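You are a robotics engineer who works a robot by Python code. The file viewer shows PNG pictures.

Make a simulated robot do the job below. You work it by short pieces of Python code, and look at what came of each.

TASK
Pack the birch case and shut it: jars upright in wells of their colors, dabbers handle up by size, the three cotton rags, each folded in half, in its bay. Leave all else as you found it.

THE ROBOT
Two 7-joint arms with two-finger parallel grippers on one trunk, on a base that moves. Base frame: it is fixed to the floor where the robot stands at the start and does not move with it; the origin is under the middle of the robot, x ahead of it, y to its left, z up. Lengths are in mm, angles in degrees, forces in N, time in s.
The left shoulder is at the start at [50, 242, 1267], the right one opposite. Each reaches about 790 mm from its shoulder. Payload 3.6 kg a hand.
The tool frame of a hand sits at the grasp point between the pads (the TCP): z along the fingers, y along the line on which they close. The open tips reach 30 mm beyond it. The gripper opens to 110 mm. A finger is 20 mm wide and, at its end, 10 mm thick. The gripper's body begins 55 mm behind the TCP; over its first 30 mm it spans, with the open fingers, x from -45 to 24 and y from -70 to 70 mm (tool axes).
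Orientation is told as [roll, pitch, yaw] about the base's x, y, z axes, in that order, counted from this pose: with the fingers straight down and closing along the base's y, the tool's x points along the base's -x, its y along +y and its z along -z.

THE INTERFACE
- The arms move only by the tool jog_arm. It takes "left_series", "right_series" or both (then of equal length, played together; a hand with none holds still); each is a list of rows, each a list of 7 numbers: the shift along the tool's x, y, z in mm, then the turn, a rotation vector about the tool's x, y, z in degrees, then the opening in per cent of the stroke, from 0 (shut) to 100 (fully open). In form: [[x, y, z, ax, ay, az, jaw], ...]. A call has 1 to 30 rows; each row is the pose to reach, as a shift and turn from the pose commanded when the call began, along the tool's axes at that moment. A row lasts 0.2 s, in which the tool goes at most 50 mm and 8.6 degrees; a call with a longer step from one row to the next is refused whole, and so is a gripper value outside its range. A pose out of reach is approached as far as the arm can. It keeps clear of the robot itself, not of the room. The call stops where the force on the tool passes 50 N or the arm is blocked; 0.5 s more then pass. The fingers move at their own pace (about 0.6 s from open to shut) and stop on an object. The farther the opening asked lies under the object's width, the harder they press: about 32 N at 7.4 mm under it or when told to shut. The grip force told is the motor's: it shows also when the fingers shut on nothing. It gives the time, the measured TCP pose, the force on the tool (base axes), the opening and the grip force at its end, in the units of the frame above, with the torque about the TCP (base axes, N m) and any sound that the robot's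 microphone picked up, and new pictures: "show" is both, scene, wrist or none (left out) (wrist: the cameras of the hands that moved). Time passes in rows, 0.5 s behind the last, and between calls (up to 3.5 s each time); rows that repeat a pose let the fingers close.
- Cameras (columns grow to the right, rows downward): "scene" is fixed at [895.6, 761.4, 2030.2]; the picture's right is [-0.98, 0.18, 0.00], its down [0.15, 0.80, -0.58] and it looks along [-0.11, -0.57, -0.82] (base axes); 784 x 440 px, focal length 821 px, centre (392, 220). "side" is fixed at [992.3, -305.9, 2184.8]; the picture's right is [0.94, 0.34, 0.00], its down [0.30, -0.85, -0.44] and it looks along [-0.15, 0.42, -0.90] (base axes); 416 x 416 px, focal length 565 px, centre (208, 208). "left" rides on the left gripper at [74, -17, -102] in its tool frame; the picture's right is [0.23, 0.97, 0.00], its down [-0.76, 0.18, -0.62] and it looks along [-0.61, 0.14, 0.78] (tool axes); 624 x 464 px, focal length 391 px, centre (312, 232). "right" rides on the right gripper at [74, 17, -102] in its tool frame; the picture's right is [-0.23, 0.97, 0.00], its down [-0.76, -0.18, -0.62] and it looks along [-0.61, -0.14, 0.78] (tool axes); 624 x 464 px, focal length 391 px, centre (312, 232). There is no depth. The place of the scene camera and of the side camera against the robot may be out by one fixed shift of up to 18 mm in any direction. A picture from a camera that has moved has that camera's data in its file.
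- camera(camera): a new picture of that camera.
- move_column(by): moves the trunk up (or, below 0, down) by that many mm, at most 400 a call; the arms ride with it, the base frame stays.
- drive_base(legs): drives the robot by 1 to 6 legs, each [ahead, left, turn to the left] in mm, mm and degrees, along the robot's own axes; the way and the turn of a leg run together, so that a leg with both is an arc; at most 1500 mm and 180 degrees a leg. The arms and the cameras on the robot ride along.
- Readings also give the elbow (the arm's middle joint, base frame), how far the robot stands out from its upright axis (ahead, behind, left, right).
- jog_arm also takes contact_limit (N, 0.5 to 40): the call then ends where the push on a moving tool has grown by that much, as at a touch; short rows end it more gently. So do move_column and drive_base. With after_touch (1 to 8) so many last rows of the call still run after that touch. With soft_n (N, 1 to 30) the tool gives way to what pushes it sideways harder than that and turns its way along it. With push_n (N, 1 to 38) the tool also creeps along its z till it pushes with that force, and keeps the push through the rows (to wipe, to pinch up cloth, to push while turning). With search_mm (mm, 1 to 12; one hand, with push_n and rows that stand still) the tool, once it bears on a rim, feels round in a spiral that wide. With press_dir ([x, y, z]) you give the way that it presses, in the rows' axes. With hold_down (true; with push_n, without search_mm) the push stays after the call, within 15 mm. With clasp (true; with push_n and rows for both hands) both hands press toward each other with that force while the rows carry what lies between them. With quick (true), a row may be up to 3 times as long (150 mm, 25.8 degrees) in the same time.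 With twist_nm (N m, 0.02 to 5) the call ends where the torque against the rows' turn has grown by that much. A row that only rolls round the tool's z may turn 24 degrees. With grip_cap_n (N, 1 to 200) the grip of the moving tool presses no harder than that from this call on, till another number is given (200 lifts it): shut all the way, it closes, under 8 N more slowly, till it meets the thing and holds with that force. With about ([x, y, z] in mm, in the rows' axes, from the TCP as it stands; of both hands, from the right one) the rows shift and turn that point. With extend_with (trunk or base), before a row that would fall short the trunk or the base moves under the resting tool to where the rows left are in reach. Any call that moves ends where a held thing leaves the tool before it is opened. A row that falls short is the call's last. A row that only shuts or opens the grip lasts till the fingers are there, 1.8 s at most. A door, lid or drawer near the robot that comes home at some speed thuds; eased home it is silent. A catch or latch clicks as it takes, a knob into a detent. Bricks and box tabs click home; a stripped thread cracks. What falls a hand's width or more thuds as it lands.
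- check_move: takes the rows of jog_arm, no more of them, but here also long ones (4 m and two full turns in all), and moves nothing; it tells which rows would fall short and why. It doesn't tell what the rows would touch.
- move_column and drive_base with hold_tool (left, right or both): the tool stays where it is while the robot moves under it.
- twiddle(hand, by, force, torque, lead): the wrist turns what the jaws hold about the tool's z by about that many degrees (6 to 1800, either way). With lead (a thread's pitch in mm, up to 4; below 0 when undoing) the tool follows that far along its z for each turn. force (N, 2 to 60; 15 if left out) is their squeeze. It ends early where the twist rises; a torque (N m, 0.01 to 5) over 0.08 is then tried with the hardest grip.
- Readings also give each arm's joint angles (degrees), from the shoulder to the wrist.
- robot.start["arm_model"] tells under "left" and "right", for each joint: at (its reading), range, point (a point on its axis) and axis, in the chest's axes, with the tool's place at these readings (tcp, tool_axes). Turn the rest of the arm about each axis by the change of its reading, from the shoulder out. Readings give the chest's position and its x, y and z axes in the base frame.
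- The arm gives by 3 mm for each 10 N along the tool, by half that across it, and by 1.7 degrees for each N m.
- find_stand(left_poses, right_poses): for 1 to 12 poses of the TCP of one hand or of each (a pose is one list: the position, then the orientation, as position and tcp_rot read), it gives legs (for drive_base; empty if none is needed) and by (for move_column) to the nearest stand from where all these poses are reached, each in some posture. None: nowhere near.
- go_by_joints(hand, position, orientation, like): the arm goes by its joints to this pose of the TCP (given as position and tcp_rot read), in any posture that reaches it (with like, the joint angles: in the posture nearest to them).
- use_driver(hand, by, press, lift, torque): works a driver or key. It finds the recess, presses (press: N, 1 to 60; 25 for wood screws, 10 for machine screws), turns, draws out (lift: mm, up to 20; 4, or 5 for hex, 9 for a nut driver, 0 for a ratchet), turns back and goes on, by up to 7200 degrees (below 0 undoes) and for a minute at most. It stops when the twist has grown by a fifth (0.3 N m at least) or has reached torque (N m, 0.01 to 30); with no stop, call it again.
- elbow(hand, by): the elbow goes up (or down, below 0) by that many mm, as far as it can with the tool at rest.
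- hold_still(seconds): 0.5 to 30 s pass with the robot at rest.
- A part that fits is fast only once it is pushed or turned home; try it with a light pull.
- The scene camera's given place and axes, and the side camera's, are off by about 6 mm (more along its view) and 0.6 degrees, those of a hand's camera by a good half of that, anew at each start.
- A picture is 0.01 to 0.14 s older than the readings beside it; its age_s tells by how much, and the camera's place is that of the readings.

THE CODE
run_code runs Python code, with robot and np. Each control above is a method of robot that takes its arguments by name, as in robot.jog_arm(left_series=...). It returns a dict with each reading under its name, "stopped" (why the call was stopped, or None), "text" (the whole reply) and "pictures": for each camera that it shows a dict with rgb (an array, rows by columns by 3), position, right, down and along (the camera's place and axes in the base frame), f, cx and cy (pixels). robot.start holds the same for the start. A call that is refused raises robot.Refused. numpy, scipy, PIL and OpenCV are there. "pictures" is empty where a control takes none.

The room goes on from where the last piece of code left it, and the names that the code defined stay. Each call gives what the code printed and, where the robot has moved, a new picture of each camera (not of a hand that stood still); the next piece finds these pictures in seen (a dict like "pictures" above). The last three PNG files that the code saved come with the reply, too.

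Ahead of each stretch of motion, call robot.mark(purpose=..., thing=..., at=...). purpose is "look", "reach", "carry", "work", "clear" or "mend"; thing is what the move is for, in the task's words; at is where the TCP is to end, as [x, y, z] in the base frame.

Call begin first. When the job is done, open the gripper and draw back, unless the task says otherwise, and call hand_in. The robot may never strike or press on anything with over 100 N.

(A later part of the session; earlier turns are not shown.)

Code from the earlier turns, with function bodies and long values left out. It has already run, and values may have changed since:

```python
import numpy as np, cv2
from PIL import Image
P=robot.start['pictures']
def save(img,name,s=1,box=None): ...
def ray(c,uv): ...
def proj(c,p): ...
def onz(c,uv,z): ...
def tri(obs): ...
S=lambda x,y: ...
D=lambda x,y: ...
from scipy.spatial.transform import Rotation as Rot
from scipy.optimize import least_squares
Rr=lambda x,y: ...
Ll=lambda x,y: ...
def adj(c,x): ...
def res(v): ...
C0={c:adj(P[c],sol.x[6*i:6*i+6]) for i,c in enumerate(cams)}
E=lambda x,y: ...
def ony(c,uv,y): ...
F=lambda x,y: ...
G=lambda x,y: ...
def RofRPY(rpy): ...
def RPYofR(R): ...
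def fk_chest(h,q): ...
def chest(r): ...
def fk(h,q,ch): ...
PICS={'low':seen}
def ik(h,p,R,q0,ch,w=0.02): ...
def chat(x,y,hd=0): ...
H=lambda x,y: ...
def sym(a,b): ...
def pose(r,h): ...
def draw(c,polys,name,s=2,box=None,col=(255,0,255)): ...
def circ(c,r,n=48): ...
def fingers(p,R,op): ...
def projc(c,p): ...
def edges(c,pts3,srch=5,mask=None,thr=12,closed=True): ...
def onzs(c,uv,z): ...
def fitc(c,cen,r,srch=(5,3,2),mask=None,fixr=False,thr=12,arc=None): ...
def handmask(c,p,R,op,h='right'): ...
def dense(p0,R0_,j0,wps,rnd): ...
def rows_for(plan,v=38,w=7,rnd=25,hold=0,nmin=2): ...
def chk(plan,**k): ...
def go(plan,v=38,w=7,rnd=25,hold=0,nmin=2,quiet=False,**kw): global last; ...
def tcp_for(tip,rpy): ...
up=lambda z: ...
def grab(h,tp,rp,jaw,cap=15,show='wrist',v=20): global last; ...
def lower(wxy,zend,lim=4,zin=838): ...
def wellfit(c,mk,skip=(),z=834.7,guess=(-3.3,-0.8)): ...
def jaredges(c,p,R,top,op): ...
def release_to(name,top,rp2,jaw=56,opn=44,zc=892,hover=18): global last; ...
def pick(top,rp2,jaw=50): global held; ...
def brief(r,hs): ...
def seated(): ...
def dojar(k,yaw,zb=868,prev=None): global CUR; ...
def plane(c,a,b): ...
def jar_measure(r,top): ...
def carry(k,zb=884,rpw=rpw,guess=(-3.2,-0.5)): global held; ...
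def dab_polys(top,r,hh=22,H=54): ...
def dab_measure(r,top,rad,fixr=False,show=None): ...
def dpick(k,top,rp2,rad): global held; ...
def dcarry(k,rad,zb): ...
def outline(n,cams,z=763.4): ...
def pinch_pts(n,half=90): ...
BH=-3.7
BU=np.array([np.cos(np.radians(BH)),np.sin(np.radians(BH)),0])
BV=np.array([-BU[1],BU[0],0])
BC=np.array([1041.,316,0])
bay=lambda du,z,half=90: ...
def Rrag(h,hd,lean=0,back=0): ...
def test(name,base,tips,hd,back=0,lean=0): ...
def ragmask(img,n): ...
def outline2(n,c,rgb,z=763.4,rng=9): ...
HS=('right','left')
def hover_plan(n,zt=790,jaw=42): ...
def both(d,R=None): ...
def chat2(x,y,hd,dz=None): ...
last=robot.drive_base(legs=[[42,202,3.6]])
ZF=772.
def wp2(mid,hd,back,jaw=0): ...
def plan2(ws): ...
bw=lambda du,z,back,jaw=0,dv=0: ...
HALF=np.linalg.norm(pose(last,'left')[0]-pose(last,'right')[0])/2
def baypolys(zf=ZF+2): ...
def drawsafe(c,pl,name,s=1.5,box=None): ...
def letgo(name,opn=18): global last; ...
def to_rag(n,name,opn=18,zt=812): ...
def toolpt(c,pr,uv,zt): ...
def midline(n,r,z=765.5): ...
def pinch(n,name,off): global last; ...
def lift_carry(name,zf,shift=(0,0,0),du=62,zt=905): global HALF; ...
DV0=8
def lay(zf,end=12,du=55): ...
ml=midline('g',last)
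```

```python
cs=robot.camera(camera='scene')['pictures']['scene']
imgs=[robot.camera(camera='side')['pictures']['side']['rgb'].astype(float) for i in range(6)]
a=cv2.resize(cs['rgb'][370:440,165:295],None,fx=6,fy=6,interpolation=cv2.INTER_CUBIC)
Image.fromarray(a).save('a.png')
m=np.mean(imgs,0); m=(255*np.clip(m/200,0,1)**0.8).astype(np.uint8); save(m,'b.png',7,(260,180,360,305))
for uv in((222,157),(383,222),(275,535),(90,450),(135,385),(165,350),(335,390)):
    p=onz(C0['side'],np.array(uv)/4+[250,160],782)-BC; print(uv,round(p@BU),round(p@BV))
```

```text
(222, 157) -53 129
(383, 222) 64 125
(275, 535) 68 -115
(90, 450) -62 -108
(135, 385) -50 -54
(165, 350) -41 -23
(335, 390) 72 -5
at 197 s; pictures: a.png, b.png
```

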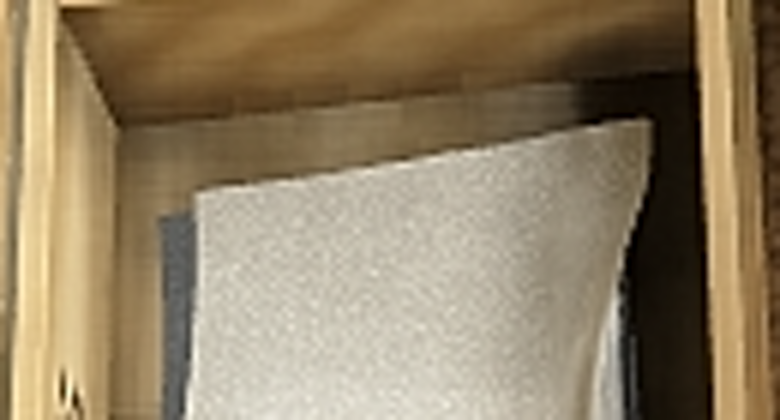

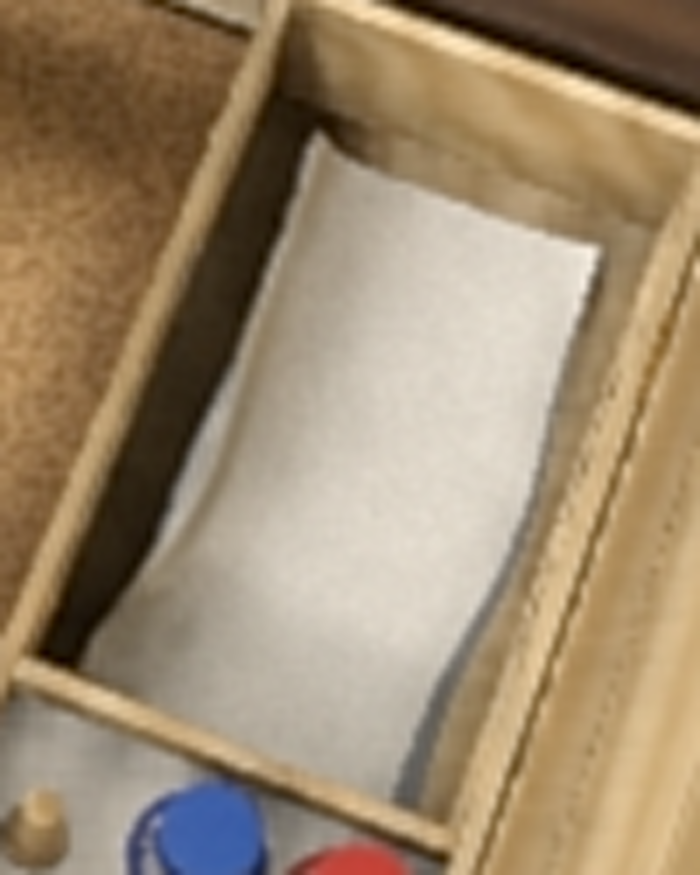

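```python
pinch('g','green rag',{'right':1.0,'left':1.5})
HALF=np.linalg.norm(pose(last,'left')[0]-pose(last,'right')[0])/2
for shift in((20,30,0),(25,45,0)):
    w0={h:(pose(last,h)[0]+up(143)+np.array(shift,float),pose(last,h)[1],0) for h in HS}
    chk(plan2([w0,bw(-165,988,3,dv=-20),bw(30,988,15),bw(60,908,15)]),v=27,rnd=35)
```

```text
right [782.6 -51.9 798.1] [  0.2   0.  -94.9] F [0.7 0.3 0.3] open 42.1 grip 0.0 q [  78.   58. -118.  132. -153.   79.  -18.]
  left [799.1 128.5 798.2] [  0.1   0.  -95.2] F [ 0.5 -0.1  0.2] open 42.1 grip 0.1 q [  65.    3.  -98.   98.   89. -104.   33.]
  right [782.1 -51.2 791.9] [  0.2   0.1 -95. ] F [0.9 0.4 3.5] open 2.3 grip 13.0 q [  77.   57. -118.  131. -154.   78.  -18.]
  left [799.3 127.7 792.8] [  0.   -0.1 -95. ] F [-0.3 -0.8  5.9] open 2.3 grip 13.7 q [  64.    3.  -98.   97.   88. -104.   32.]
every row is in reach
every row is in reach
at 207 s; pictures: scene, right, left, side
```

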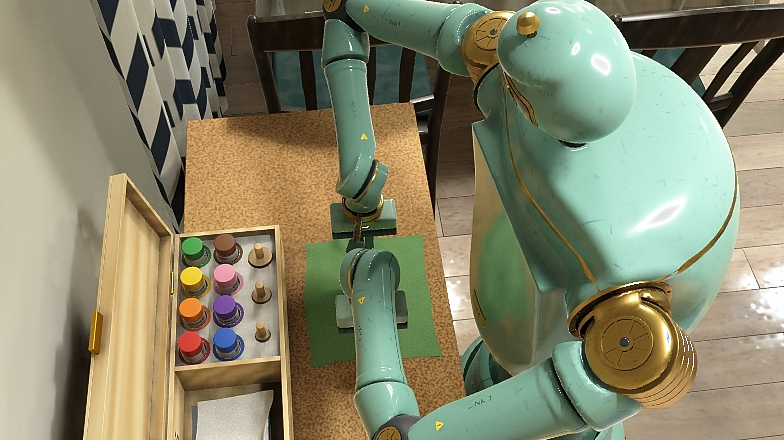

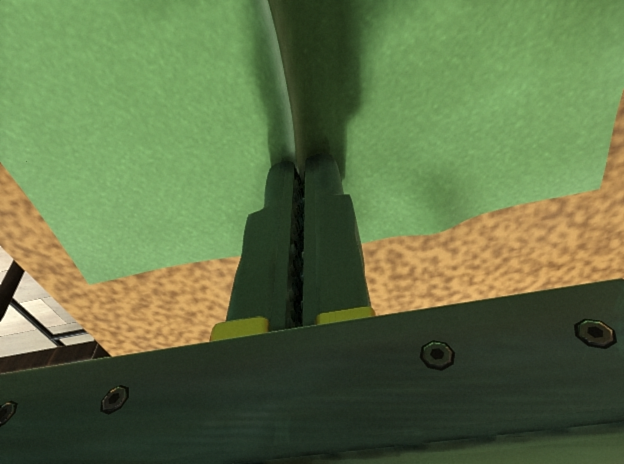

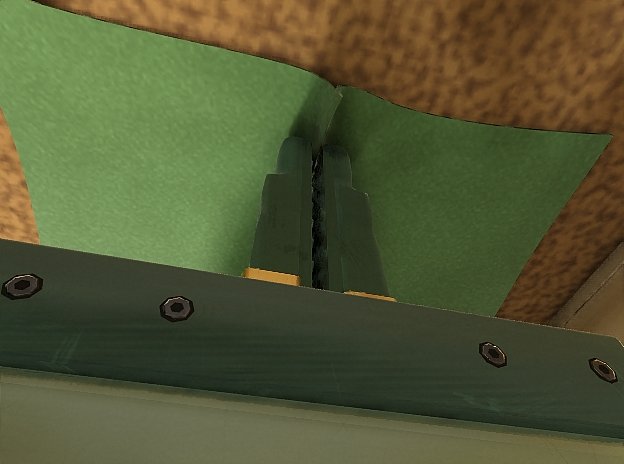

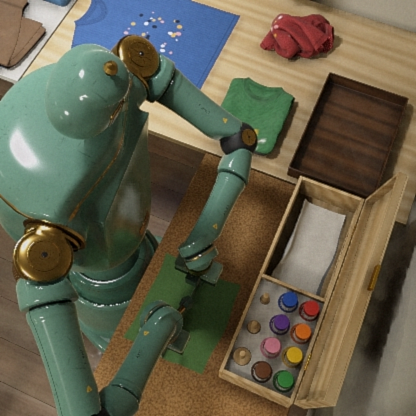

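```python
DV0=-20
r=lift_carry('green rag',ZF+8,shift=(18,28,0),du=60)
```

```text
89.86359107002123
every row is in reach
27
  right [1088.1  223.1  933.2] [ 14.8  -0.1 -93.8] F [0.5 0.6 0.4] open 2.3 grip 13.0 q [  95.   -3. -103.   54. -124.   86.  -47.]
  left [1099.1  403.2  934.2] [ 14.9   0.  -93.9] F [ 0.5 -0.1 -0.2] open 2.3 grip 13.4 q [ 77.  29. -68.  74.  91. -99. -26.]
at 214 s; pictures: scene, right, left, side
```

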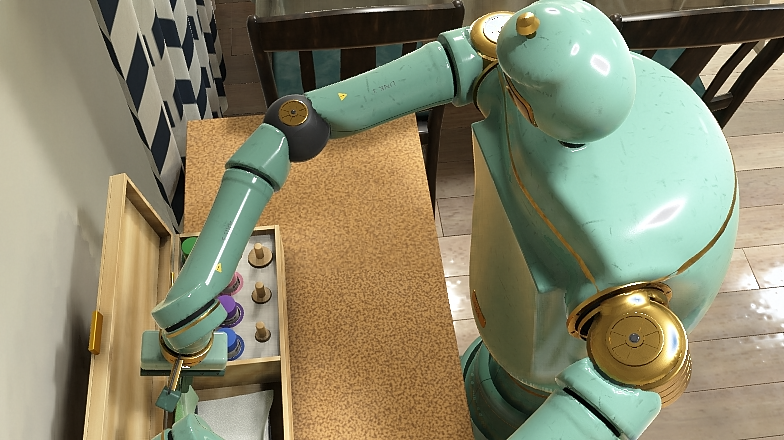

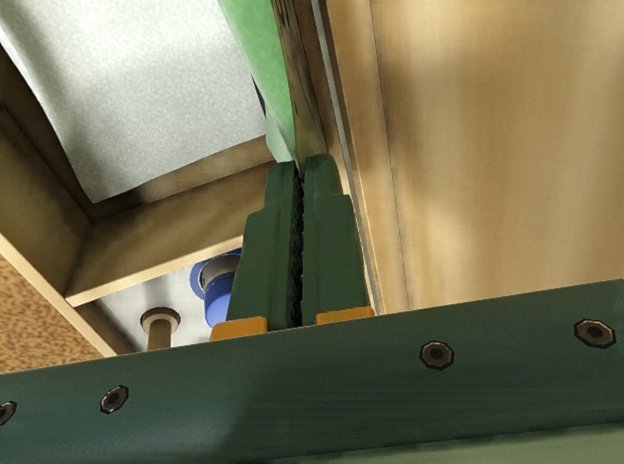

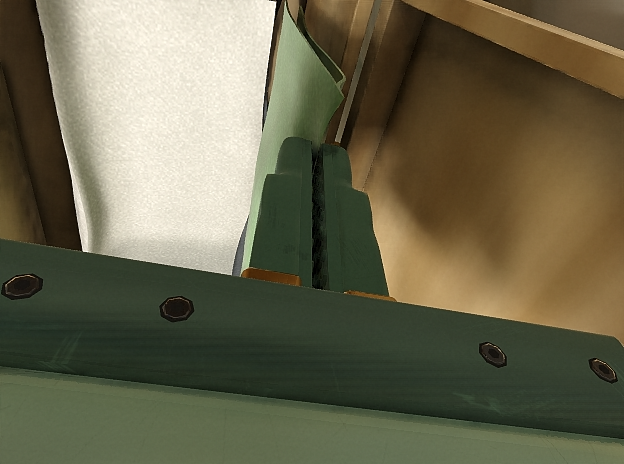

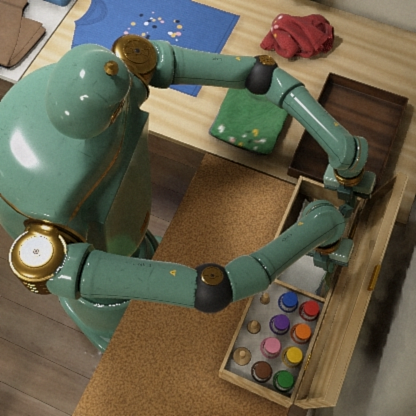

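```python
r=lay(ZF+8,end=14)
```

```text
every row is in reach
  right [993.  228.4 823.6] [  0.2   0.  -93.5] F [0.8 0.2 0.5] open 2.3 grip 13.0 q [  82.   -2. -102.   60. -123.   85.  -43.]
  left [1004.9  408.   823.8] [  0.1   0.  -93.4] F [ 0.4 -0.2 -0.1] open 2.3 grip 13.9 q [  66.   33.  -73.   80.   95. -101.  -22.]
at 218 s; pictures: scene, right, left, side
```

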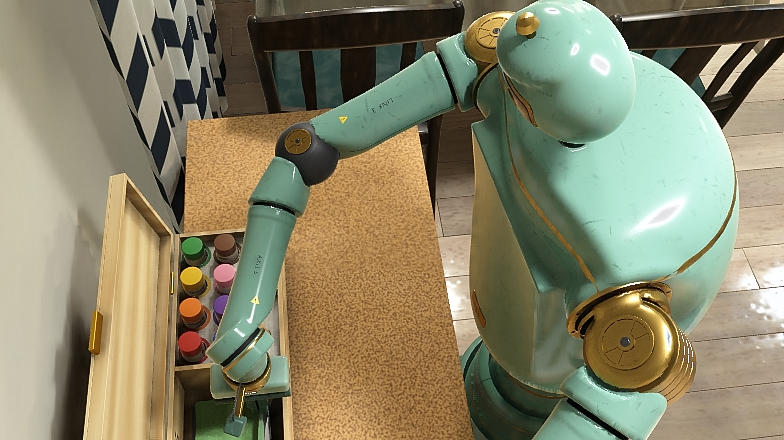

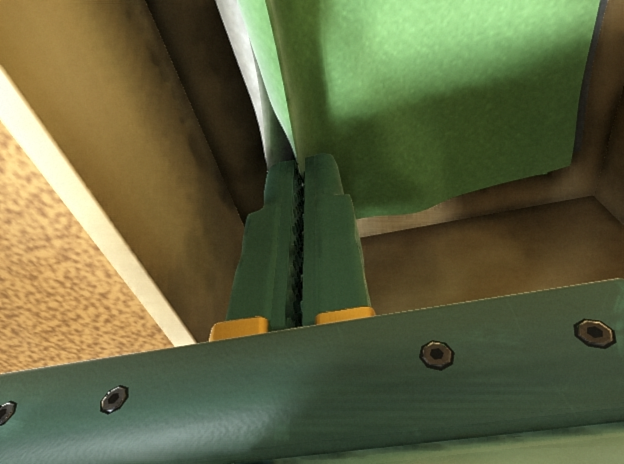

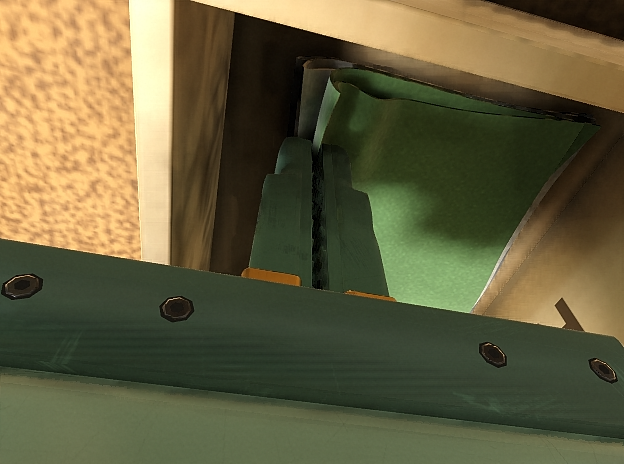

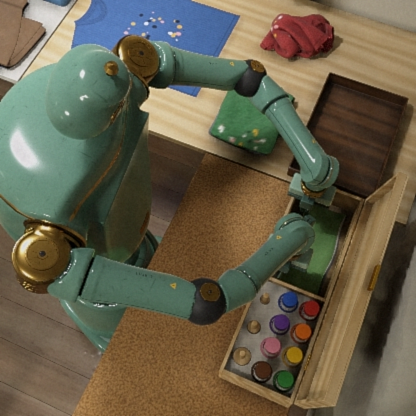

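```python
sc=C0['scene']|{'rgb':np.mean([P['scene']['rgb'],PICS['low']['scene']['rgb'],PICS['A']['scene']['rgb'],PICS['hi']['scene']['rgb']],0).astype(np.uint8)}
sd=C0['side']|{'rgb':np.mean([P['side']['rgb'],PICS['low']['side']['rgb'],PICS['A']['side']['rgb'],PICS['hi']['side']['rgb']],0).astype(np.uint8)}
def lidpt(th,r,n,v,H=(91.,848.)):
    t=np.radians(th); return BC+BU*(H[0]-r*np.cos(t)+n*np.sin(t))+BV*v+up(H[1]+r*np.sin(t)+n*np.cos(t))
VC=-124.
def lidpolys(th,H=(91.,848.),tab=(180,193,18,28)):
    out=[]
    for v in(VC-279,VC+279): out.append(np.array([lidpt(th,r,n,v,H) for r,n in((0,0),(180,0),(180,33),(0,33),(0,0))]))
    for r,n in((180,0),(180,33),(0,0)): out.append(np.array([lidpt(th,r,n,v,H) for v in np.linspace(VC-279,VC+279,40)]))
    a,b,c_,d=tab
    for r in(a,b): out.append(np.array([lidpt(th,r,n,VC+v,H) for n,v in((c_,-30),(d,-30),(d,30),(c_,30),(c_,-30))]))
    return out
for n,p in(('clasp-y',[1181.6,151.5,1034.1]),('clasp+y',[1185.5,212,1031.3]),('top',[1170.6,-97.8,1020.3]),('hinge',[1110.4,-94.2,851.5])):
    d=np.array(p)-BC; print(n,round(d@BU,1),round(d@BV,1),p[2])
pin=tri([(C0['scene'],E(451,532)),(C0['side'],D(950,928))]); d=pin[0]-BC; print('pin',d@BU,d@BV,d[2],pin[1])
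draw(sc,lidpolys(100),'a.png',5,(75,160,195,370))
draw(sd,lidpolys(100),'b.png',5,(285,165,416,416))
```

```text
clasp-y 150.9 -155.1 1034.1
clasp+y 150.9 -94.5 1031.3
top 156.0 -404.6 1020.3
hinge 95.7 -404.9 851.5
pin 92.07998227058799 -305.9796860447467 849.6917659014613 [array([-0.,  0.]), array([-0.,  0.])]
at 218 s; pictures: a.png, b.png
```

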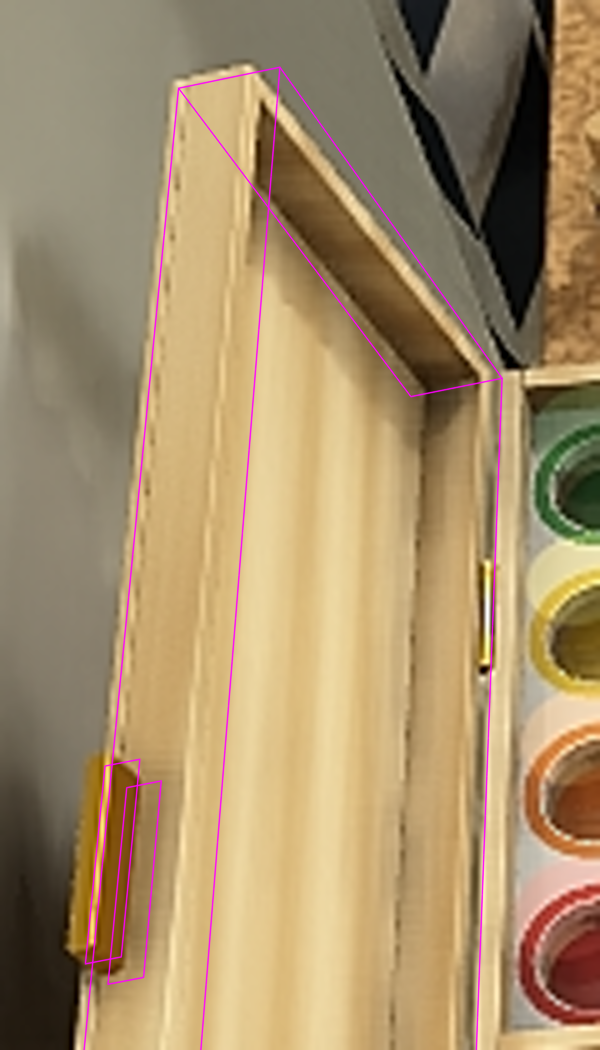

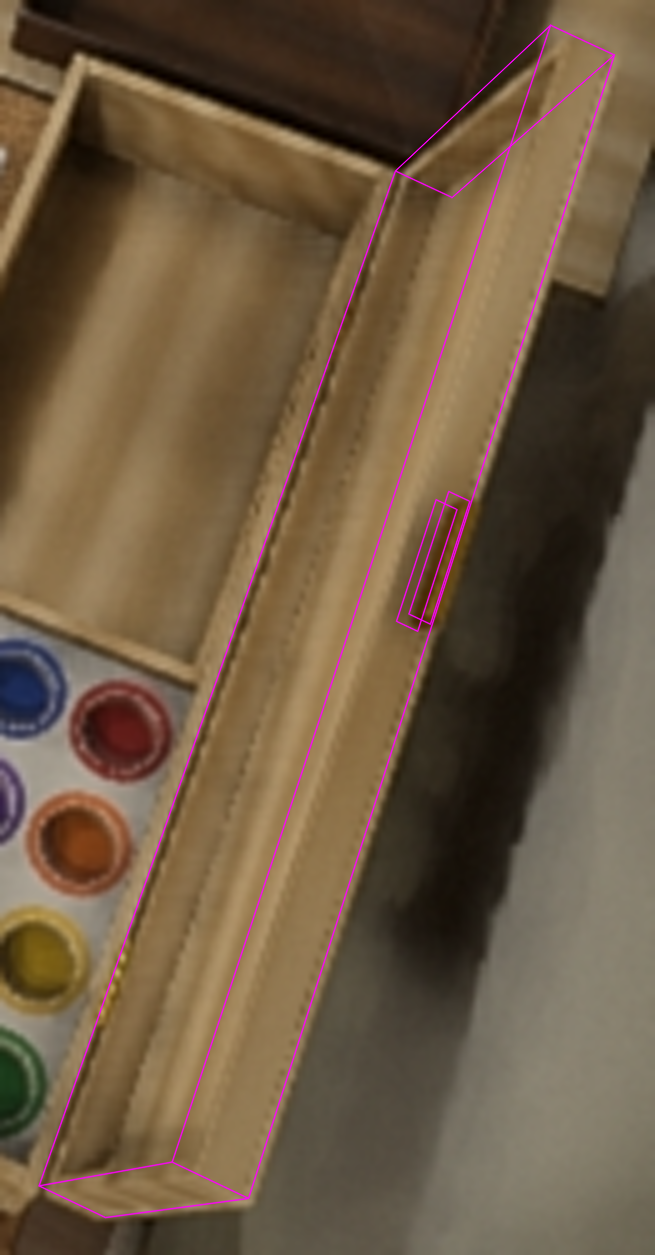

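```python
A5=lambda x,y:np.array([75+x/5,160+y/5]); B5=lambda x,y:np.array([285+x/5,165+y/5])
def model(k):
    th,hu,hz,r0,R_,n0,N_,L,vc,tr,t0,t1,tl=k; H=(hu,hz); f=lambda r,n,v:lidpt(th,r,n,vc+v,H)
    return [(sc,f(R_,n0,-L),A5(250,65)),(sc,f(R_,N_,-L),A5(176,82)),(sc,f(r0,n0,-L),A5(490,372)),
    (sc,f(tr,t1,-tl),A5(88,755)),(sc,f(tr,t0,-tl),A5(108,755)),(sc,f(tr,t1,tl),A5(67,950)),(sc,f(tr,t0,tl),A5(90,952)),(sc,f(R_,t0,-tl),A5(138,778)),(sc,f(R_,t0,tl),A5(118,970)),
    (sd,f(R_,N_,-L),B5(250,1197)),(sd,f(r0,n0,-L),B5(52,1185)),(sd,f(r0,N_,-L),B5(105,1215)),(sd,f(R_,N_,L),B5(613,55)),(sd,f(R_,n0,L),B5(570,28)),(sd,f(r0,n0,L),B5(405,175)),
    (sd,f(tr,t1,-tl),B5(440,628)),(sd,f(tr,t1,tl),B5(478,503))]
def rs(k): return np.r_[np.concatenate([proj(c,p)-uv for c,p,uv in model(k)])/0.6,(k[1]-92)/0.7,(k[2]-848.5)/1.0,(k[5]-0.5)/0.7,(k[4]-k[3]-180)/2]
s=least_squares(rs,[102,92,849,2,182,0.5,25,279,-124,195,14,22,30]); print(dict(zip('th hu hz r0 R n0 N L vc tr t0 t1 tl'.split(),s.x.round(1))),s.cost)
LK=s.x; TH0=LK[0]; HG=(LK[1],LK[2]); VC=LK[8]
def Rlid(th,psi,phi=0):
    t=np.radians(th-phi); er=-np.cos(t)*BU+up(np.sin(t)); en=np.sin(t)*BU+up(np.cos(t)); s_,c_=np.sin(np.radians(psi)),np.cos(np.radians(psi))
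    z=-c_*er+s_*BV; return np.c_[np.cross(en,z),en,z]
def lidpose(th,psi,phi=0,dr=0):
    R=Rlid(th,psi,phi); tip=lidpt(th,LK[4]+2.5+10*np.sin(np.radians(psi))+dr,(LK[10]+LK[11])/2,VC-8,HG); return tip-28*R[:,2],R
for base in((483,168,3.4),(495,175,14),(495,175,20)):
  for psi in(35,45):
    ch=chat2(*base); q=np.array(last['right_joint angles']); print(base,psi)
    for th in(TH0,75,50,25,0):
        p,R=lidpose(th,psi); q,e,ea=ik('right',p,R,q,ch); Ps=fk('right',q,ch)[2]
        print('   ',round(th),q.round().astype(int),round(e,1),'el',Ps[3].round(),'wr',Ps[5].round(),'d',np.linalg.norm(Ps[5]-Ps[1]).round())
```

```text
{'th': np.float64(101.3), 'hu': np.float64(92.7), 'hz': np.float64(848.2), 'r0': np.float64(5.0), 'R': np.float64(183.7), 'n0': np.float64(1.2), 'N': np.float64(26.8), 'L': np.float64(277.8), 'vc': np.float64(-124.9), 'tr': np.float64(198.4), 't0': np.float64(17.9), 't1': np.float64(24.2), 'tl': np.float64(29.6)} 10.097296897227304
(483, 168, 3.4) 35
    101 [ 98  -2 -80  11 -96 102 -98] 36.1 el [ 875.  -14. 1202.] wr [1160.   38. 1207.] d 603.0
    75 [  86   25  -69   82 -119   79  -57] 0.0 el [ 862. -161. 1149.] wr [1041.   58. 1212.] d 491.0
    50 [  72   34  -70  118 -160   74  -35] 0.0 el [ 825. -207. 1086.] wr [ 895.   67. 1146.] d 359.0
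    25 [  -9  -21   -8  123 -162   56 -143] 30.0 el [505.  43. 912.] wr [789.  46. 970.] d 338.0
    0 [  -9    2  -27  108 -146    2 -131] 0.0 el [499. -71. 892.] wr [747.  77. 869.] d 402.0
(483, 168, 3.4) 45
    101 [  95    1  -73   11  -92   99 -100] 28.5 el [ 877.  -27. 1191.] wr [1164.   13. 1185.] d 603.0
    75 [  80   28  -63   83 -113   72  -63] 0.0 el [ 851. -175. 1120.] wr [1045.   28. 1189.] d 488.0
    50 [  61   36  -60  117 -150   63  -44] 0.0 el [ 799. -220. 1051.] wr [ 908.   37. 1128.] d 364.0
    25 [   2   -1  -16  124 -162   60 -120] 12.4 el [563. -56. 884.] wr [817.  27. 996.] d 335.0
    0 [  -1   16  -35  108 -152    1 -111] 0.0 el [ 548. -140.  893.] wr [768.  46. 869.] d 402.0
(495, 175, 14) 35
    101 [ 96  19 -78  29 -97 104 -92] 0.0 el [ 934.  -41. 1194.] wr [1210.   47. 1207.] d 596.0
    75 [  82   45  -65  100 -121   79  -49] 0.0 el [ 896. -183. 1143.] wr [1041.   58. 1212.] d 432.0
    50 [  84   54  -86  132 -162   69  -14] 0.1 el [ 874. -222. 1150.] wr [ 895.   67. 1146.] d 300.0
    25 [ -16  -21    0  134 -162   57 -141] 26.6 el [504.  43. 920.] wr [787.  47. 981.] d 287.0
    0 [ -20    3  -19  115 -150   -3 -125] 0.0 el [507. -81. 908.] wr [747.  77. 869.] d 371.0
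(495, 175, 14) 45
    101 [ 90  26 -70  39 -92  97 -88] 0.0 el [ 931.  -79. 1169.] wr [1203.   18. 1185.] d 586.0
    75 [  75   48  -59  100 -112   69  -53] 0.0 el [ 881. -200. 1122.] wr [1045.   28. 1189.] d 430.0
    50 [  55   54  -56  130 -155   61  -33] 0.0 el [ 833. -237. 1073.] wr [ 908.   37. 1128.] d 306.0
    25 [ -10   -9   -1  135 -162   65 -131] 9.8 el [544.  -9. 896.] wr [811.  32. 999.] d 285.0
    0 [ -15   17  -24  115 -149   -3 -114] 0.0 el [ 554. -145.  909.] wr [768.  46. 869.] d 371.0
(495, 175, 20) 35
    101 [ 94  35 -77  48 -96 100 -82] 0.0 el [ 952.  -82. 1184.] wr [1210.   47. 1207.] d 572.0
    75 [  83   56  -68  106 -118   75  -44] 0.0 el [ 907. -193. 1157.] wr [1041.   58. 1212.] d 408.0
    50 [  91   63  -93  137 -162   66   -9] 2.5 el [ 888. -222. 1175.] wr [ 899.   66. 1149.] d 277.0
    25 [ -19  -21    5  139 -162   57 -138] 23.9 el [505.  38. 924.] wr [787.  47. 988.] d 266.0
    0 [ -24    3  -14  118 -152   -6 -121] 0.0 el [512. -85. 919.] wr [747.  77. 869.] d 360.0
(495, 175, 20) 45
    101 [ 87  39 -68  53 -91  93 -80] 0.0 el [ 944. -108. 1160.] wr [1203.   18. 1185.] d 562.0
    75 [  74   60  -61  106 -109   64  -49] 0.0 el [ 891. -211. 1138.] wr [1045.   28. 1189.] d 406.0
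    50 [  54   66  -56  136 -157   57  -23] 0.0 el [ 849. -245. 1104.] wr [ 908.   37. 1128.] d 282.0
    25 [ -14  -14    6  140 -162   67 -134] 6.7 el [540.   9. 904.] wr [ 810.   36. 1004.] d 263.0
    0 [ -21   17  -18  118 -149   -5 -112] 0.0 el [ 559. -147.  920.] wr [768.  46. 869.] d 359.0
at 218 s; pictures: none, as the robot has not moved
```

```python
TIP=29.
def fork(th,phi,psi,op,e,ref,gap=0,dv=5):
    R=Rlid(th,psi,phi); z0=Rlid(th,0,phi)[:,2]; y=R[:,1]
    if ref=='o': t=lidpt(th,LK[9],LK[11],VC+dv,HG)+(gap-op/2)*y
    else: t=lidpt(th,LK[9],LK[10],VC+dv,HG)+(op/2-gap)*y
    t=t+(e-10*np.sin(np.radians(psi)))*z0
    return (t-TIP*R[:,2],R,op)
pre=fork(TH0,40,20,42,-22,'o',6); eng=fork(TH0,40,20,42,14,'o',6)
pull=[fork(TH0,40,20,40,14,'o'),fork(93,20,20,40,12,'o'),fork(85,2,22,38,9,'o')]
nar=[fork(83,0,22,13,9.5,'o')]
down=[fork(th,ph,ps,op,10,'i') for th,ph,ps,op in((74,0,17,13),(62,-2,12,13),(50,-6,7,16),(38,-11,3,16),(25,-17,0,19),(12,-23,0,19),(0,-28,0,19))]
pr,Rr_=pose(last,'right'); pl_,Rl_=pose(last,'left')
mid=(np.array([1040,200,1060.]),Rlid(TH0,10,35),36)
def longrows(h,wps):
    p0,R0_=pose(last,h); return [[*map(float,(w[0]-p0)@R0_),*map(float,np.degrees(Rot.from_matrix(R0_.T@w[1]).as_rotvec())),w[2]/1.1] for w in wps]
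allw=[(pr+up(100),Rr_,18),mid,pre,eng]+pull+nar+down
print(robot.check_move(right_series=longrows('right',allw),left_series=longrows('left',[(pl_+up(100),Rl_,18)]+[(np.array([830,440,960.]),Rl_,18)]*(len(allw)-1)))['text'])
ch=chest(last); q=np.array(last['right_joint angles'])
for w in allw:
    q,e,ea=ik('right',w[0],w[1],q,ch); Ps=fk('right',q,ch)[2]
    print(w[0].round(),q.round().astype(int),round(e,1),'el',Ps[3].round(),'d',np.linalg.norm(Ps[5]-Ps[1]).round())
```

```text
right hand would fall short: row 15 (row 15: joint 2, 5 at its end (1 is at the shoulder); short by 15.0 mm and 3.0 degrees; another posture of the arm reaches the last pose; with extend_with the robot looks for a place from which the rows are in reach)
[993. 228. 924.] [  93    2 -100   70 -120   95  -43] 0.0 el [ 878.  -32. 1168.] d 525.0
[1040.  200. 1060.] [ 105   15  -93   91 -132   90  -33] 0.0 el [ 877. -104. 1235.] d 464.0
[1149.  179. 1077.] [ 100   15  -86   69 -125   74  -52] 0.0 el [ 879. -105. 1210.] d 528.0
[1167.  178. 1045.] [  97   13  -86   63 -125   71  -55] 0.0 el [ 880.  -94. 1192.] d 542.0
[1162.  178. 1043.] [  96   14  -87   65 -125   71  -53] 0.0 el [ 880.  -97. 1191.] d 538.0
[1135.  180. 1057.] [  99   13  -85   62 -117   81  -60] 0.0 el [ 880.  -91. 1205.] d 545.0
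[1110.  181. 1067.] [ 100   13  -84   60 -111   89  -64] 0.0 el [ 880.  -92. 1210.] d 549.0
[1116.  180. 1068.] [ 100   12  -84   58 -110   89  -65] 0.0 el [ 881.  -87. 1211.] d 554.0
[1088.  184. 1066.] [ 101   16  -87   76 -121   87  -50] 0.0 el [ 878. -110. 1215.] d 510.0
[1045.  190. 1053.] [ 102   18  -91   94 -136   89  -33] 0.0 el [ 876. -121. 1219.] d 453.0
[1007.  195. 1033.] [ 104   16  -98  104 -150   95  -20] 0.0 el [ 878. -108. 1225.] d 415.0
[ 974.  199. 1004.] [ 105   10 -106  111 -161  103  -10] 0.0 el [ 880.  -80. 1226.] d 390.0
[946. 202. 968.] [ 111   -1 -121  113 -162  102   10] 0.0 el [ 872.  -20. 1256.] d 381.0
[926. 203. 926.] [ 115  -16 -136  112 -162   99   31] 0.0 el [ 849.   53. 1263.] d 383.0
[915. 204. 883.] [ 111  -21 -141  108 -162   99   35] 17.0 el [ 842.   76. 1241.] d 401.0
at 218 s; pictures: scene, side
```

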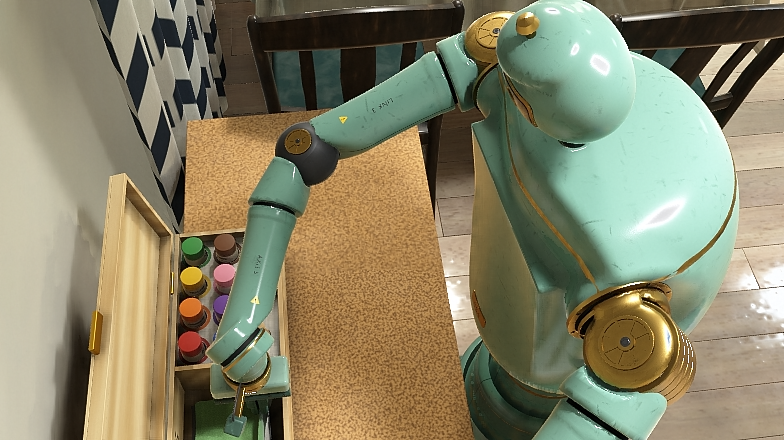

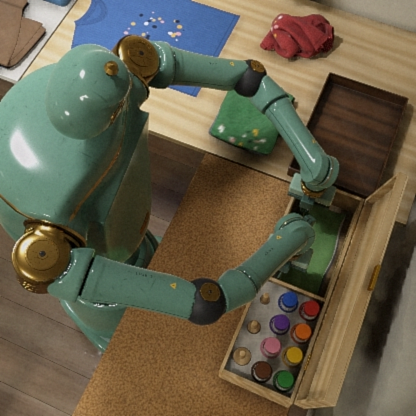

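```python
def fork(th,phi,psi,op,e,ref,gap=0):
    R=Rlid(th,psi,phi); z0=Rlid(th,0,phi)[:,2]; y=R[:,1]; dv=5*np.sign(psi)*min(1,abs(psi)/20)
    if ref=='o': t=lidpt(th,LK[9],LK[11],VC+dv,HG)+(gap-op/2)*y
    else: t=lidpt(th,LK[9],LK[10],VC+dv,HG)+(op/2-gap)*y
    t=t+(e-10*abs(np.sin(np.radians(psi))))*z0
    return (t-TIP*R[:,2],R,op)
def sched(ps0,ps1,ph1):
    a=[fork(TH0,40,ps0,42,-22,'o',6),fork(TH0,40,ps0,42,14,'o',6),fork(TH0,40,ps0,40,14,'o'),fork(93,20,ps0,40,12,'o'),fork(85,2,ps0,38,9,'o'),fork(83,0,ps0,13,9.5,'o')]
    for th in(74,62,50,38,25,12,0):
        ph=ph1*np.clip((70-th)/70,0,1); a.append(fork(th,ph,ps1+(ps0-ps1)*th/83,13 if ph>-4 else 16 if ph>-14 else 20,10,'i'))
    return a
for h,ps0,ps1,ph1 in(('left',-20,-20,-28),('left',-20,0,-28),('left',-25,-25,-15),('right',20,20,-35),('right',20,-15,-35),('right',20,0,-38)):
    q=np.array(last[h+'_joint angles']); print(h,ps0,ps1,ph1); ws=sched(ps0,ps1,ph1)
    for i,w in enumerate(ws):
        q,e,ea=ik(h,w[0],w[1],q,ch); Ps=fk(h,q,ch)[2]
        if i in(1,5,8,10,12): print('  ',q.round().astype(int),round(e,1),'el',Ps[3].round(),'d',np.linalg.norm(Ps[5]-Ps[1]).round())
```

```text
left -20 -20 -28
   [ 87   2 -63  51  88 -81 -36] 0.0 el [ 850.  418. 1151.] d 568.0
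   [  93   -2  -61   41  112 -107  -25] 0.0 el [ 853.  397. 1185.] d 583.0
   [ 75  22 -65 107  81 -95   1] 0.0 el [ 814.  523. 1093.] d 405.0
   [ 59  28 -72 125  47 -89   7] 0.0 el [ 763.  551. 1025.] d 329.0
   [ 46  32 -85 121   3 -73  12] 0.0 el [706. 563. 978.] d 345.0
left -20 0 -28
   [ 87   2 -63  51  88 -81 -36] 0.0 el [ 850.  418. 1151.] d 568.0
   [  93   -2  -61   41  112 -107  -25] 0.0 el [ 853.  397. 1185.] d 583.0
   [  80   19  -71  105   82 -103   10] 0.0 el [ 827.  508. 1114.] d 410.0
   [  69   21  -83  122   55 -112   28] 0.0 el [ 801.  513. 1055.] d 342.0
   [  59   18 -100  116   23 -115   42] 0.0 el [ 770.  497. 1001.] d 367.0
left -25 -25 -15
   [ 85   4 -60  51  91 -79 -41] 0.0 el [ 849.  426. 1144.] d 567.0
   [  92    1  -60   43  114 -104  -27] 0.0 el [ 853.  410. 1177.] d 580.0
   [ 70  25 -62 110  76 -89  -5] 0.0 el [ 801.  535. 1073.] d 394.0
   [ 50  31 -68 127  32 -77  -3] 0.0 el [728. 565. 997.] d 320.0
   [ 34  34 -77 117 -25 -54   8] 0.0 el [657. 570. 952.] d 362.0
right 20 20 -35
   [  97   13  -88   63 -124   70  -54] 0.0 el [ 880.  -94. 1194.] d 542.0
   [ 101   11  -86   56 -110   90  -66] 0.0 el [ 880.  -80. 1217.] d 557.0
   [  96   25  -90  108 -145   83  -23] 0.0 el [ 869. -157. 1190.] d 399.0
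   [ 129   -1 -139  122 -162   60   48] 2.4 el [ 844.  -30. 1340.] d 342.0
   [ 123  -21 -145  115 -162   73   54] 29.7 el [ 829.   74. 1295.] d 370.0
right 20 -15 -35
   [  97   13  -88   63 -124   70  -54] 0.0 el [ 880.  -94. 1194.] d 542.0
   [ 101   11  -86   56 -110   90  -66] 0.0 el [ 880.  -80. 1217.] d 557.0
   [ 105   16  -98  102 -144   94  -23] 0.0 el [ 877. -108. 1231.] d 424.0
   [ 105    2 -113  109 -162  110   -3] 0.0 el [ 878.  -37. 1227.] d 395.0
   [ 102  -20 -134   98 -162  116   16] 0.0 el [ 848.   72. 1196.] d 438.0
right 20 0 -38
   [  97   13  -88   63 -124   70  -54] 0.0 el [ 880.  -94. 1194.] d 542.0
   [ 101   11  -86   56 -110   90  -66] 0.0 el [ 880.  -80. 1217.] d 557.0
   [ 102   20  -94  104 -144   90  -23] 0.0 el [ 875. -130. 1214.] d 414.0
   [ 106   10 -114  116 -162   96    3] 0.0 el [ 880.  -76. 1229.] d 369.0
   [ 110  -18 -140  110 -162   95   35] 0.0 el [ 851.   60. 1237.] d 394.0
at 218 s; pictures: none, as the robot has not moved
```

```python
PS0,PS1,PH1=-27,-15,-22
SW=sched(PS0,PS1,PH1)
pr,Rr_=pose(last,'right'); pl_,Rl_=pose(last,'left')
Lmid=(np.array([1030,370,1010.]),Rlid(90,-8,10),36); Rpark=(np.array([830,20,960.]),Rr_,40)
lw=[(pl_+up(100),Rl_,18),Lmid]+SW; rw=[(pr+up(105),Rr_,18)]+[Rpark]*(len(lw)-1)
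t=robot.check_move(left_series=longrows('left',lw),right_series=longrows('right',rw))['text']; print(t); assert 'every row' in t
letgo('green rag')
robot.mark(purpose='reach',thing='lid of the case',at=list(SW[1][0]))
r=go({'left':lw[:2],'right':rw[:2]},v=32,rnd=25,show='wrist')
imgs=[robot.camera(camera='side')['pictures']['side']['rgb'].astype(float) for i in range(3)]
m=np.mean(imgs,0); m=(255*np.clip(m/200,0,1)**0.8).astype(np.uint8); save(m,'b.png',4,(210,165,400,416))
```

```text
every row is in reach
  left [1030.5  370.3 1010.3] [  9.8  -7.8 -95. ] F [ 0.3  0.1 -0.2] open 36.3 grip 0.1 q [  82.   36.  -68.   92.  112. -110.  -10.]
  right [829.4  20.2 960.7] [ -0.1   0.2 -93.4] F [0.6 0.4 0. ] open 40.2 grip 0.0 q [  99.   48. -102.  136. -127.   98.  -24.]
at 222 s; pictures: scene, right, left, side, b.png
```

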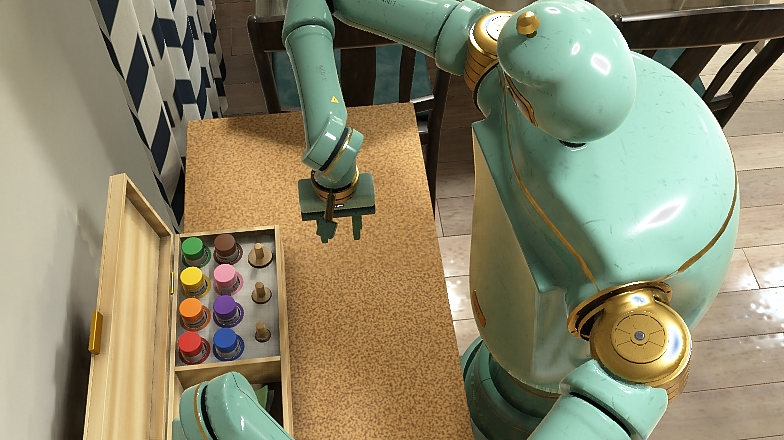

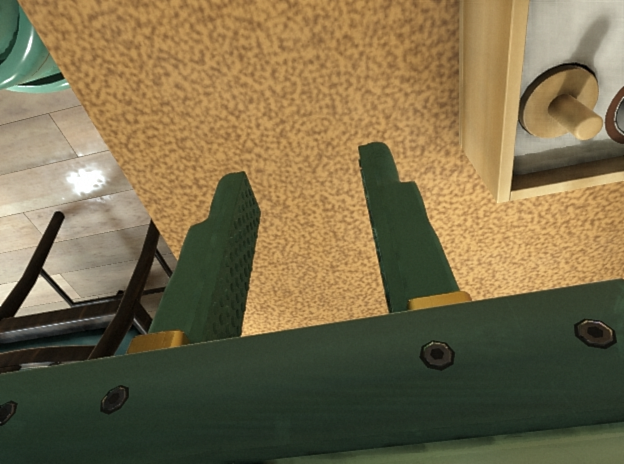

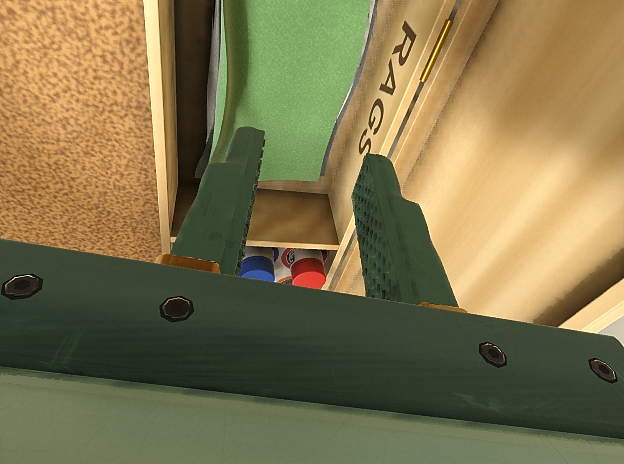

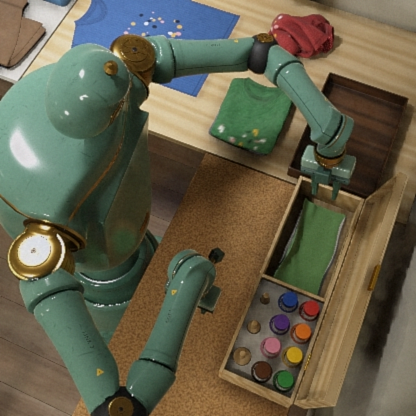

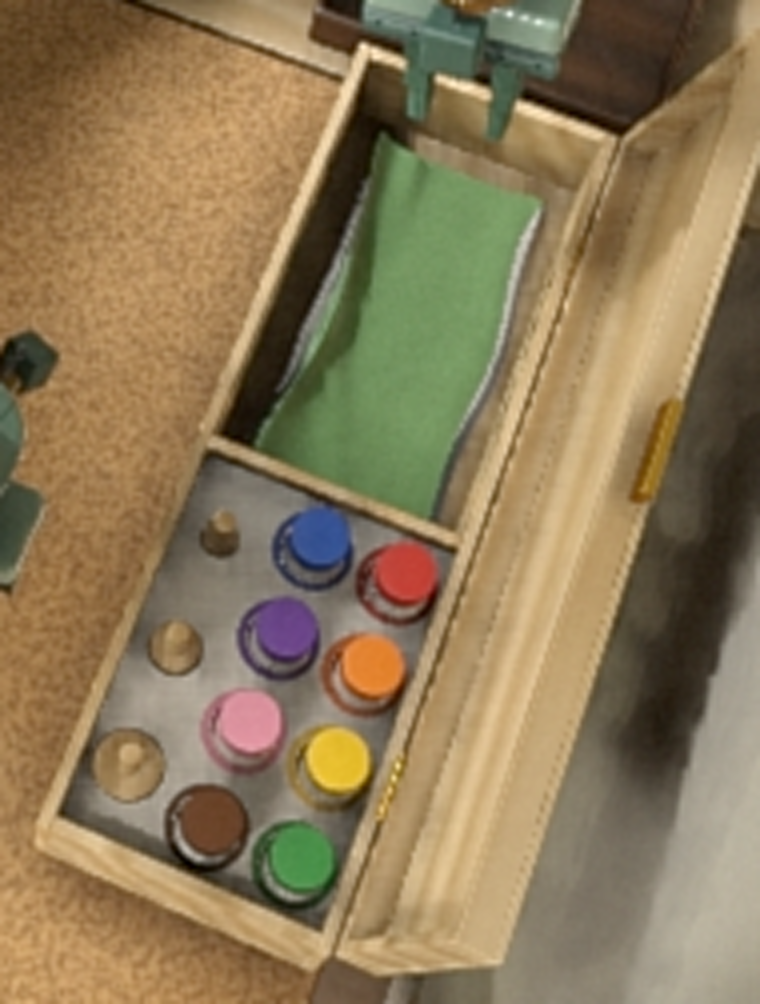

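```python
cl=seen['left']; PICS['g5']=seen
im=(255*(cl['rgb']/255.)**0.7).astype(np.uint8); save(im,'a.png',4.5,(170,0,400,210))
save(m,'b.png',9,(265,190,355,300))
im=(255*(seen['scene']['rgb']/255.)**0.7).astype(np.uint8); save(im,'c.png',7,(230,365,300,440))
```

```text
at 222 s; pictures: a.png, b.png, c.png
```

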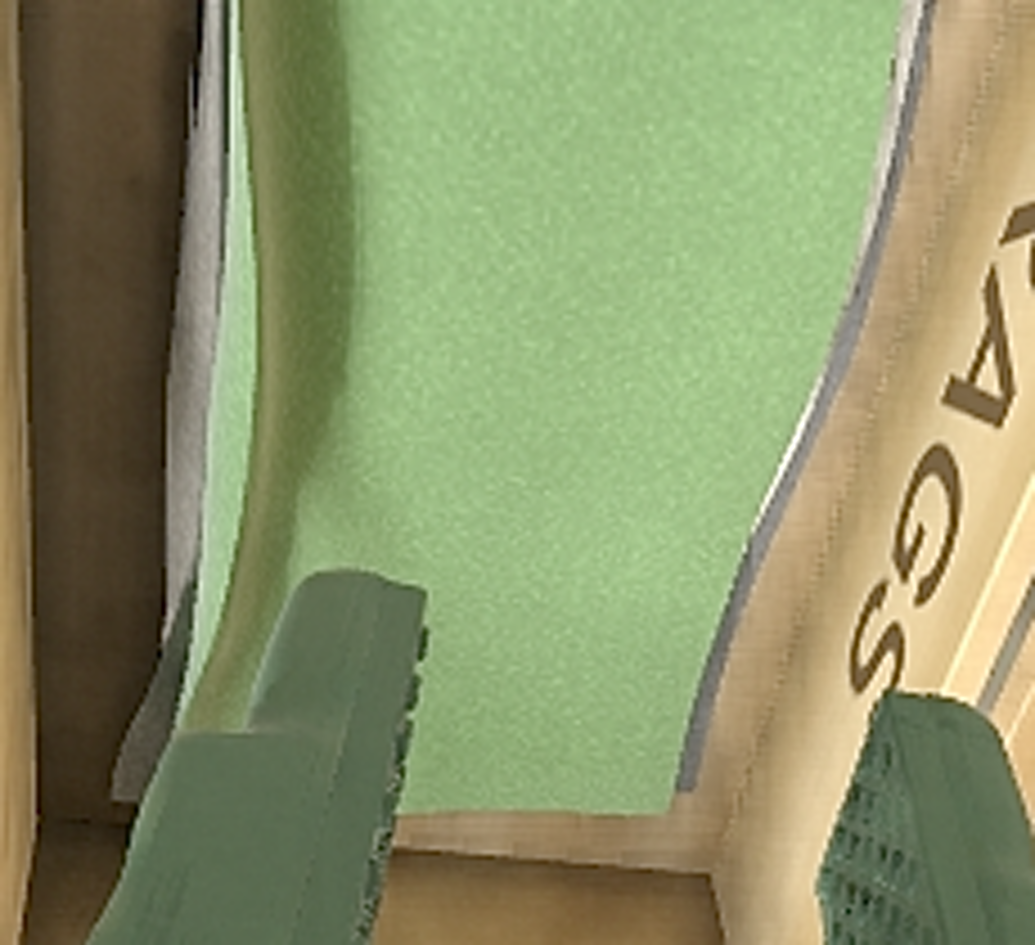

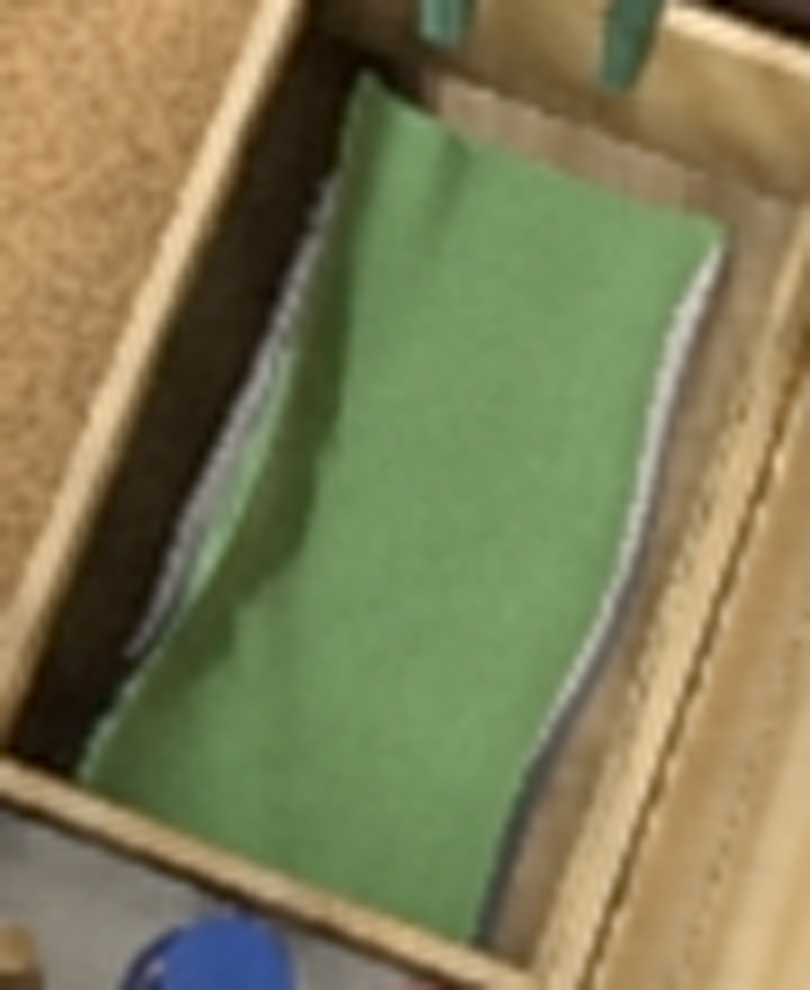

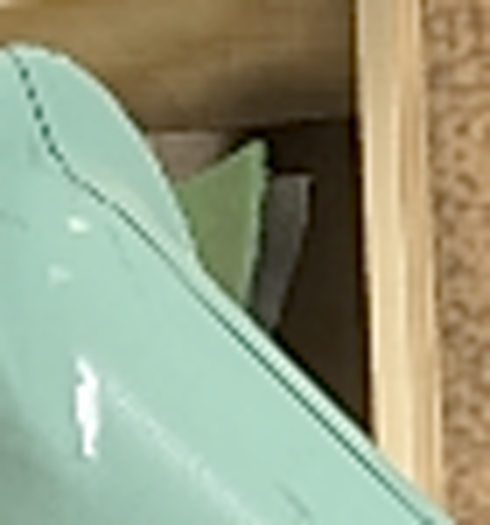

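```python
def bc(p): d=p-BC; return np.round([d@BU,d@BV,p[2]],1)
p_,e=tri([(C0['scene'],(267.3,385.2)),(C0['side'],(274.1,276.7))]); print('ridge right end',bc(p_),e)
La=lambda x,y:(170+x/4.5,y/4.5)
for z in(785,795,805,815):
    print(z,'ridge',bc(onz(cl,La(262,330),z)),bc(onz(cl,La(245,20),z)),'side',bc(onz(C0['side'],(265+250/9,190+500/9),z)),'scene end',bc(onz(C0['scene'],(267.3,385.2),z)),'left end',bc(onz(C0['side'],(265+367/9,190+70/9),z)))
for z in(778,784,790):
    print(z,'far corner',bc(onz(cl,La(672,812),z)),'far mid',bc(onz(cl,La(890,60),z)),'front white',bc(onz(cl,La(168,450),z)),'green foot',bc(onz(cl,La(213,380),z)))
print(tri([(cl,La(672,812)),(PICS['y4']['right'] if False else last['pictures']['left'],La(672,812))]) if False else '')
print('floor corner',bc(onz(cl,La(712,875),772)),bc(onz(cl,La(38,820),772)))
```

```text
ridge right end [ -53.3 -125.4  804.1] [array([-0.,  0.]), array([0., 0.])]
785 ridge [-38.5 -11.9 785. ] [-44.8  38.3 785. ] side [-38.8 -17.  785. ] scene end [ -51.4 -134.2  785. ] left end [-53.9 132.  785. ]
795 ridge [-38.8  -7.  795. ] [-44.9  41.6 795. ] side [-38.6 -21.4 795. ] scene end [ -52.4 -129.6  795. ] left end [-53.6 126.7 795. ]
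805 ridge [-39.1  -2.1 805. ] [-45.  45. 805.] side [-38.4 -25.7 805. ] scene end [ -53.4 -125.   805. ] left end [-53.3 121.3 805. ]
815 ridge [-39.4   2.9 815. ] [-45.1  48.3 815. ] side [-38.2 -30.  815. ] scene end [ -54.5 -120.4  815. ] left end [-53.  115.9 815. ]
778 far corner [  65.9 -119.3  778. ] far mid [ 62.7  50.  778. ] front white [-54.1 -42.  778. ] green foot [-46.5 -26.5 778. ]
784 far corner [  63.8 -114.3  784. ] far mid [ 60.6  51.7 784. ] front white [-53.9 -38.6 784. ] green foot [-46.5 -23.3 784. ]
790 far corner [  61.6 -109.4  790. ] far mid [ 58.5  53.4 790. ] front white [-53.8 -35.1 790. ] green foot [-46.5 -20.1 790. ]

floor corner [  83.5 -143.5  772. ] [ -79.8 -143.8  772. ]
at 222 s; pictures: none, as the robot has not moved
```

```python
Rs=Rrag('left',BH); tp_=lambda du,z,v=-8:BC+BU*du+BV*v+up(z+TIP)
robot.mark(purpose='work',thing='green rag',at=list(tp_(-53,786)))
go({'left':[(tp_(-12,880),Rs,0),(tp_(-17,809),Rs,0)]},v=32,rnd=25)
r=go({'left':[(tp_(-38,799),Rs,0),(tp_(-52,790),Rs,0),(tp_(-53,784),Rs,0)]},v=5,rnd=6,contact_limit=3,show='wrist')
```

```text
left [1022.9  308.3  837.5] [  0.1  -0.3 -94. ] F [ 0.2 -0.1  0.2] open 0.0 grip 25.6 q [  70.   19.  -77.   71.   96. -103.  -15.]
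  left [987.9 311.4 813.5] [  0.2   0.2 -93.4] F [ 0.2 -0.1  0.1] open 0.0 grip 25.3 q [  67.   22.  -79.   80.   93. -101.  -10.]
at 227 s; pictures: scene, left, side
```

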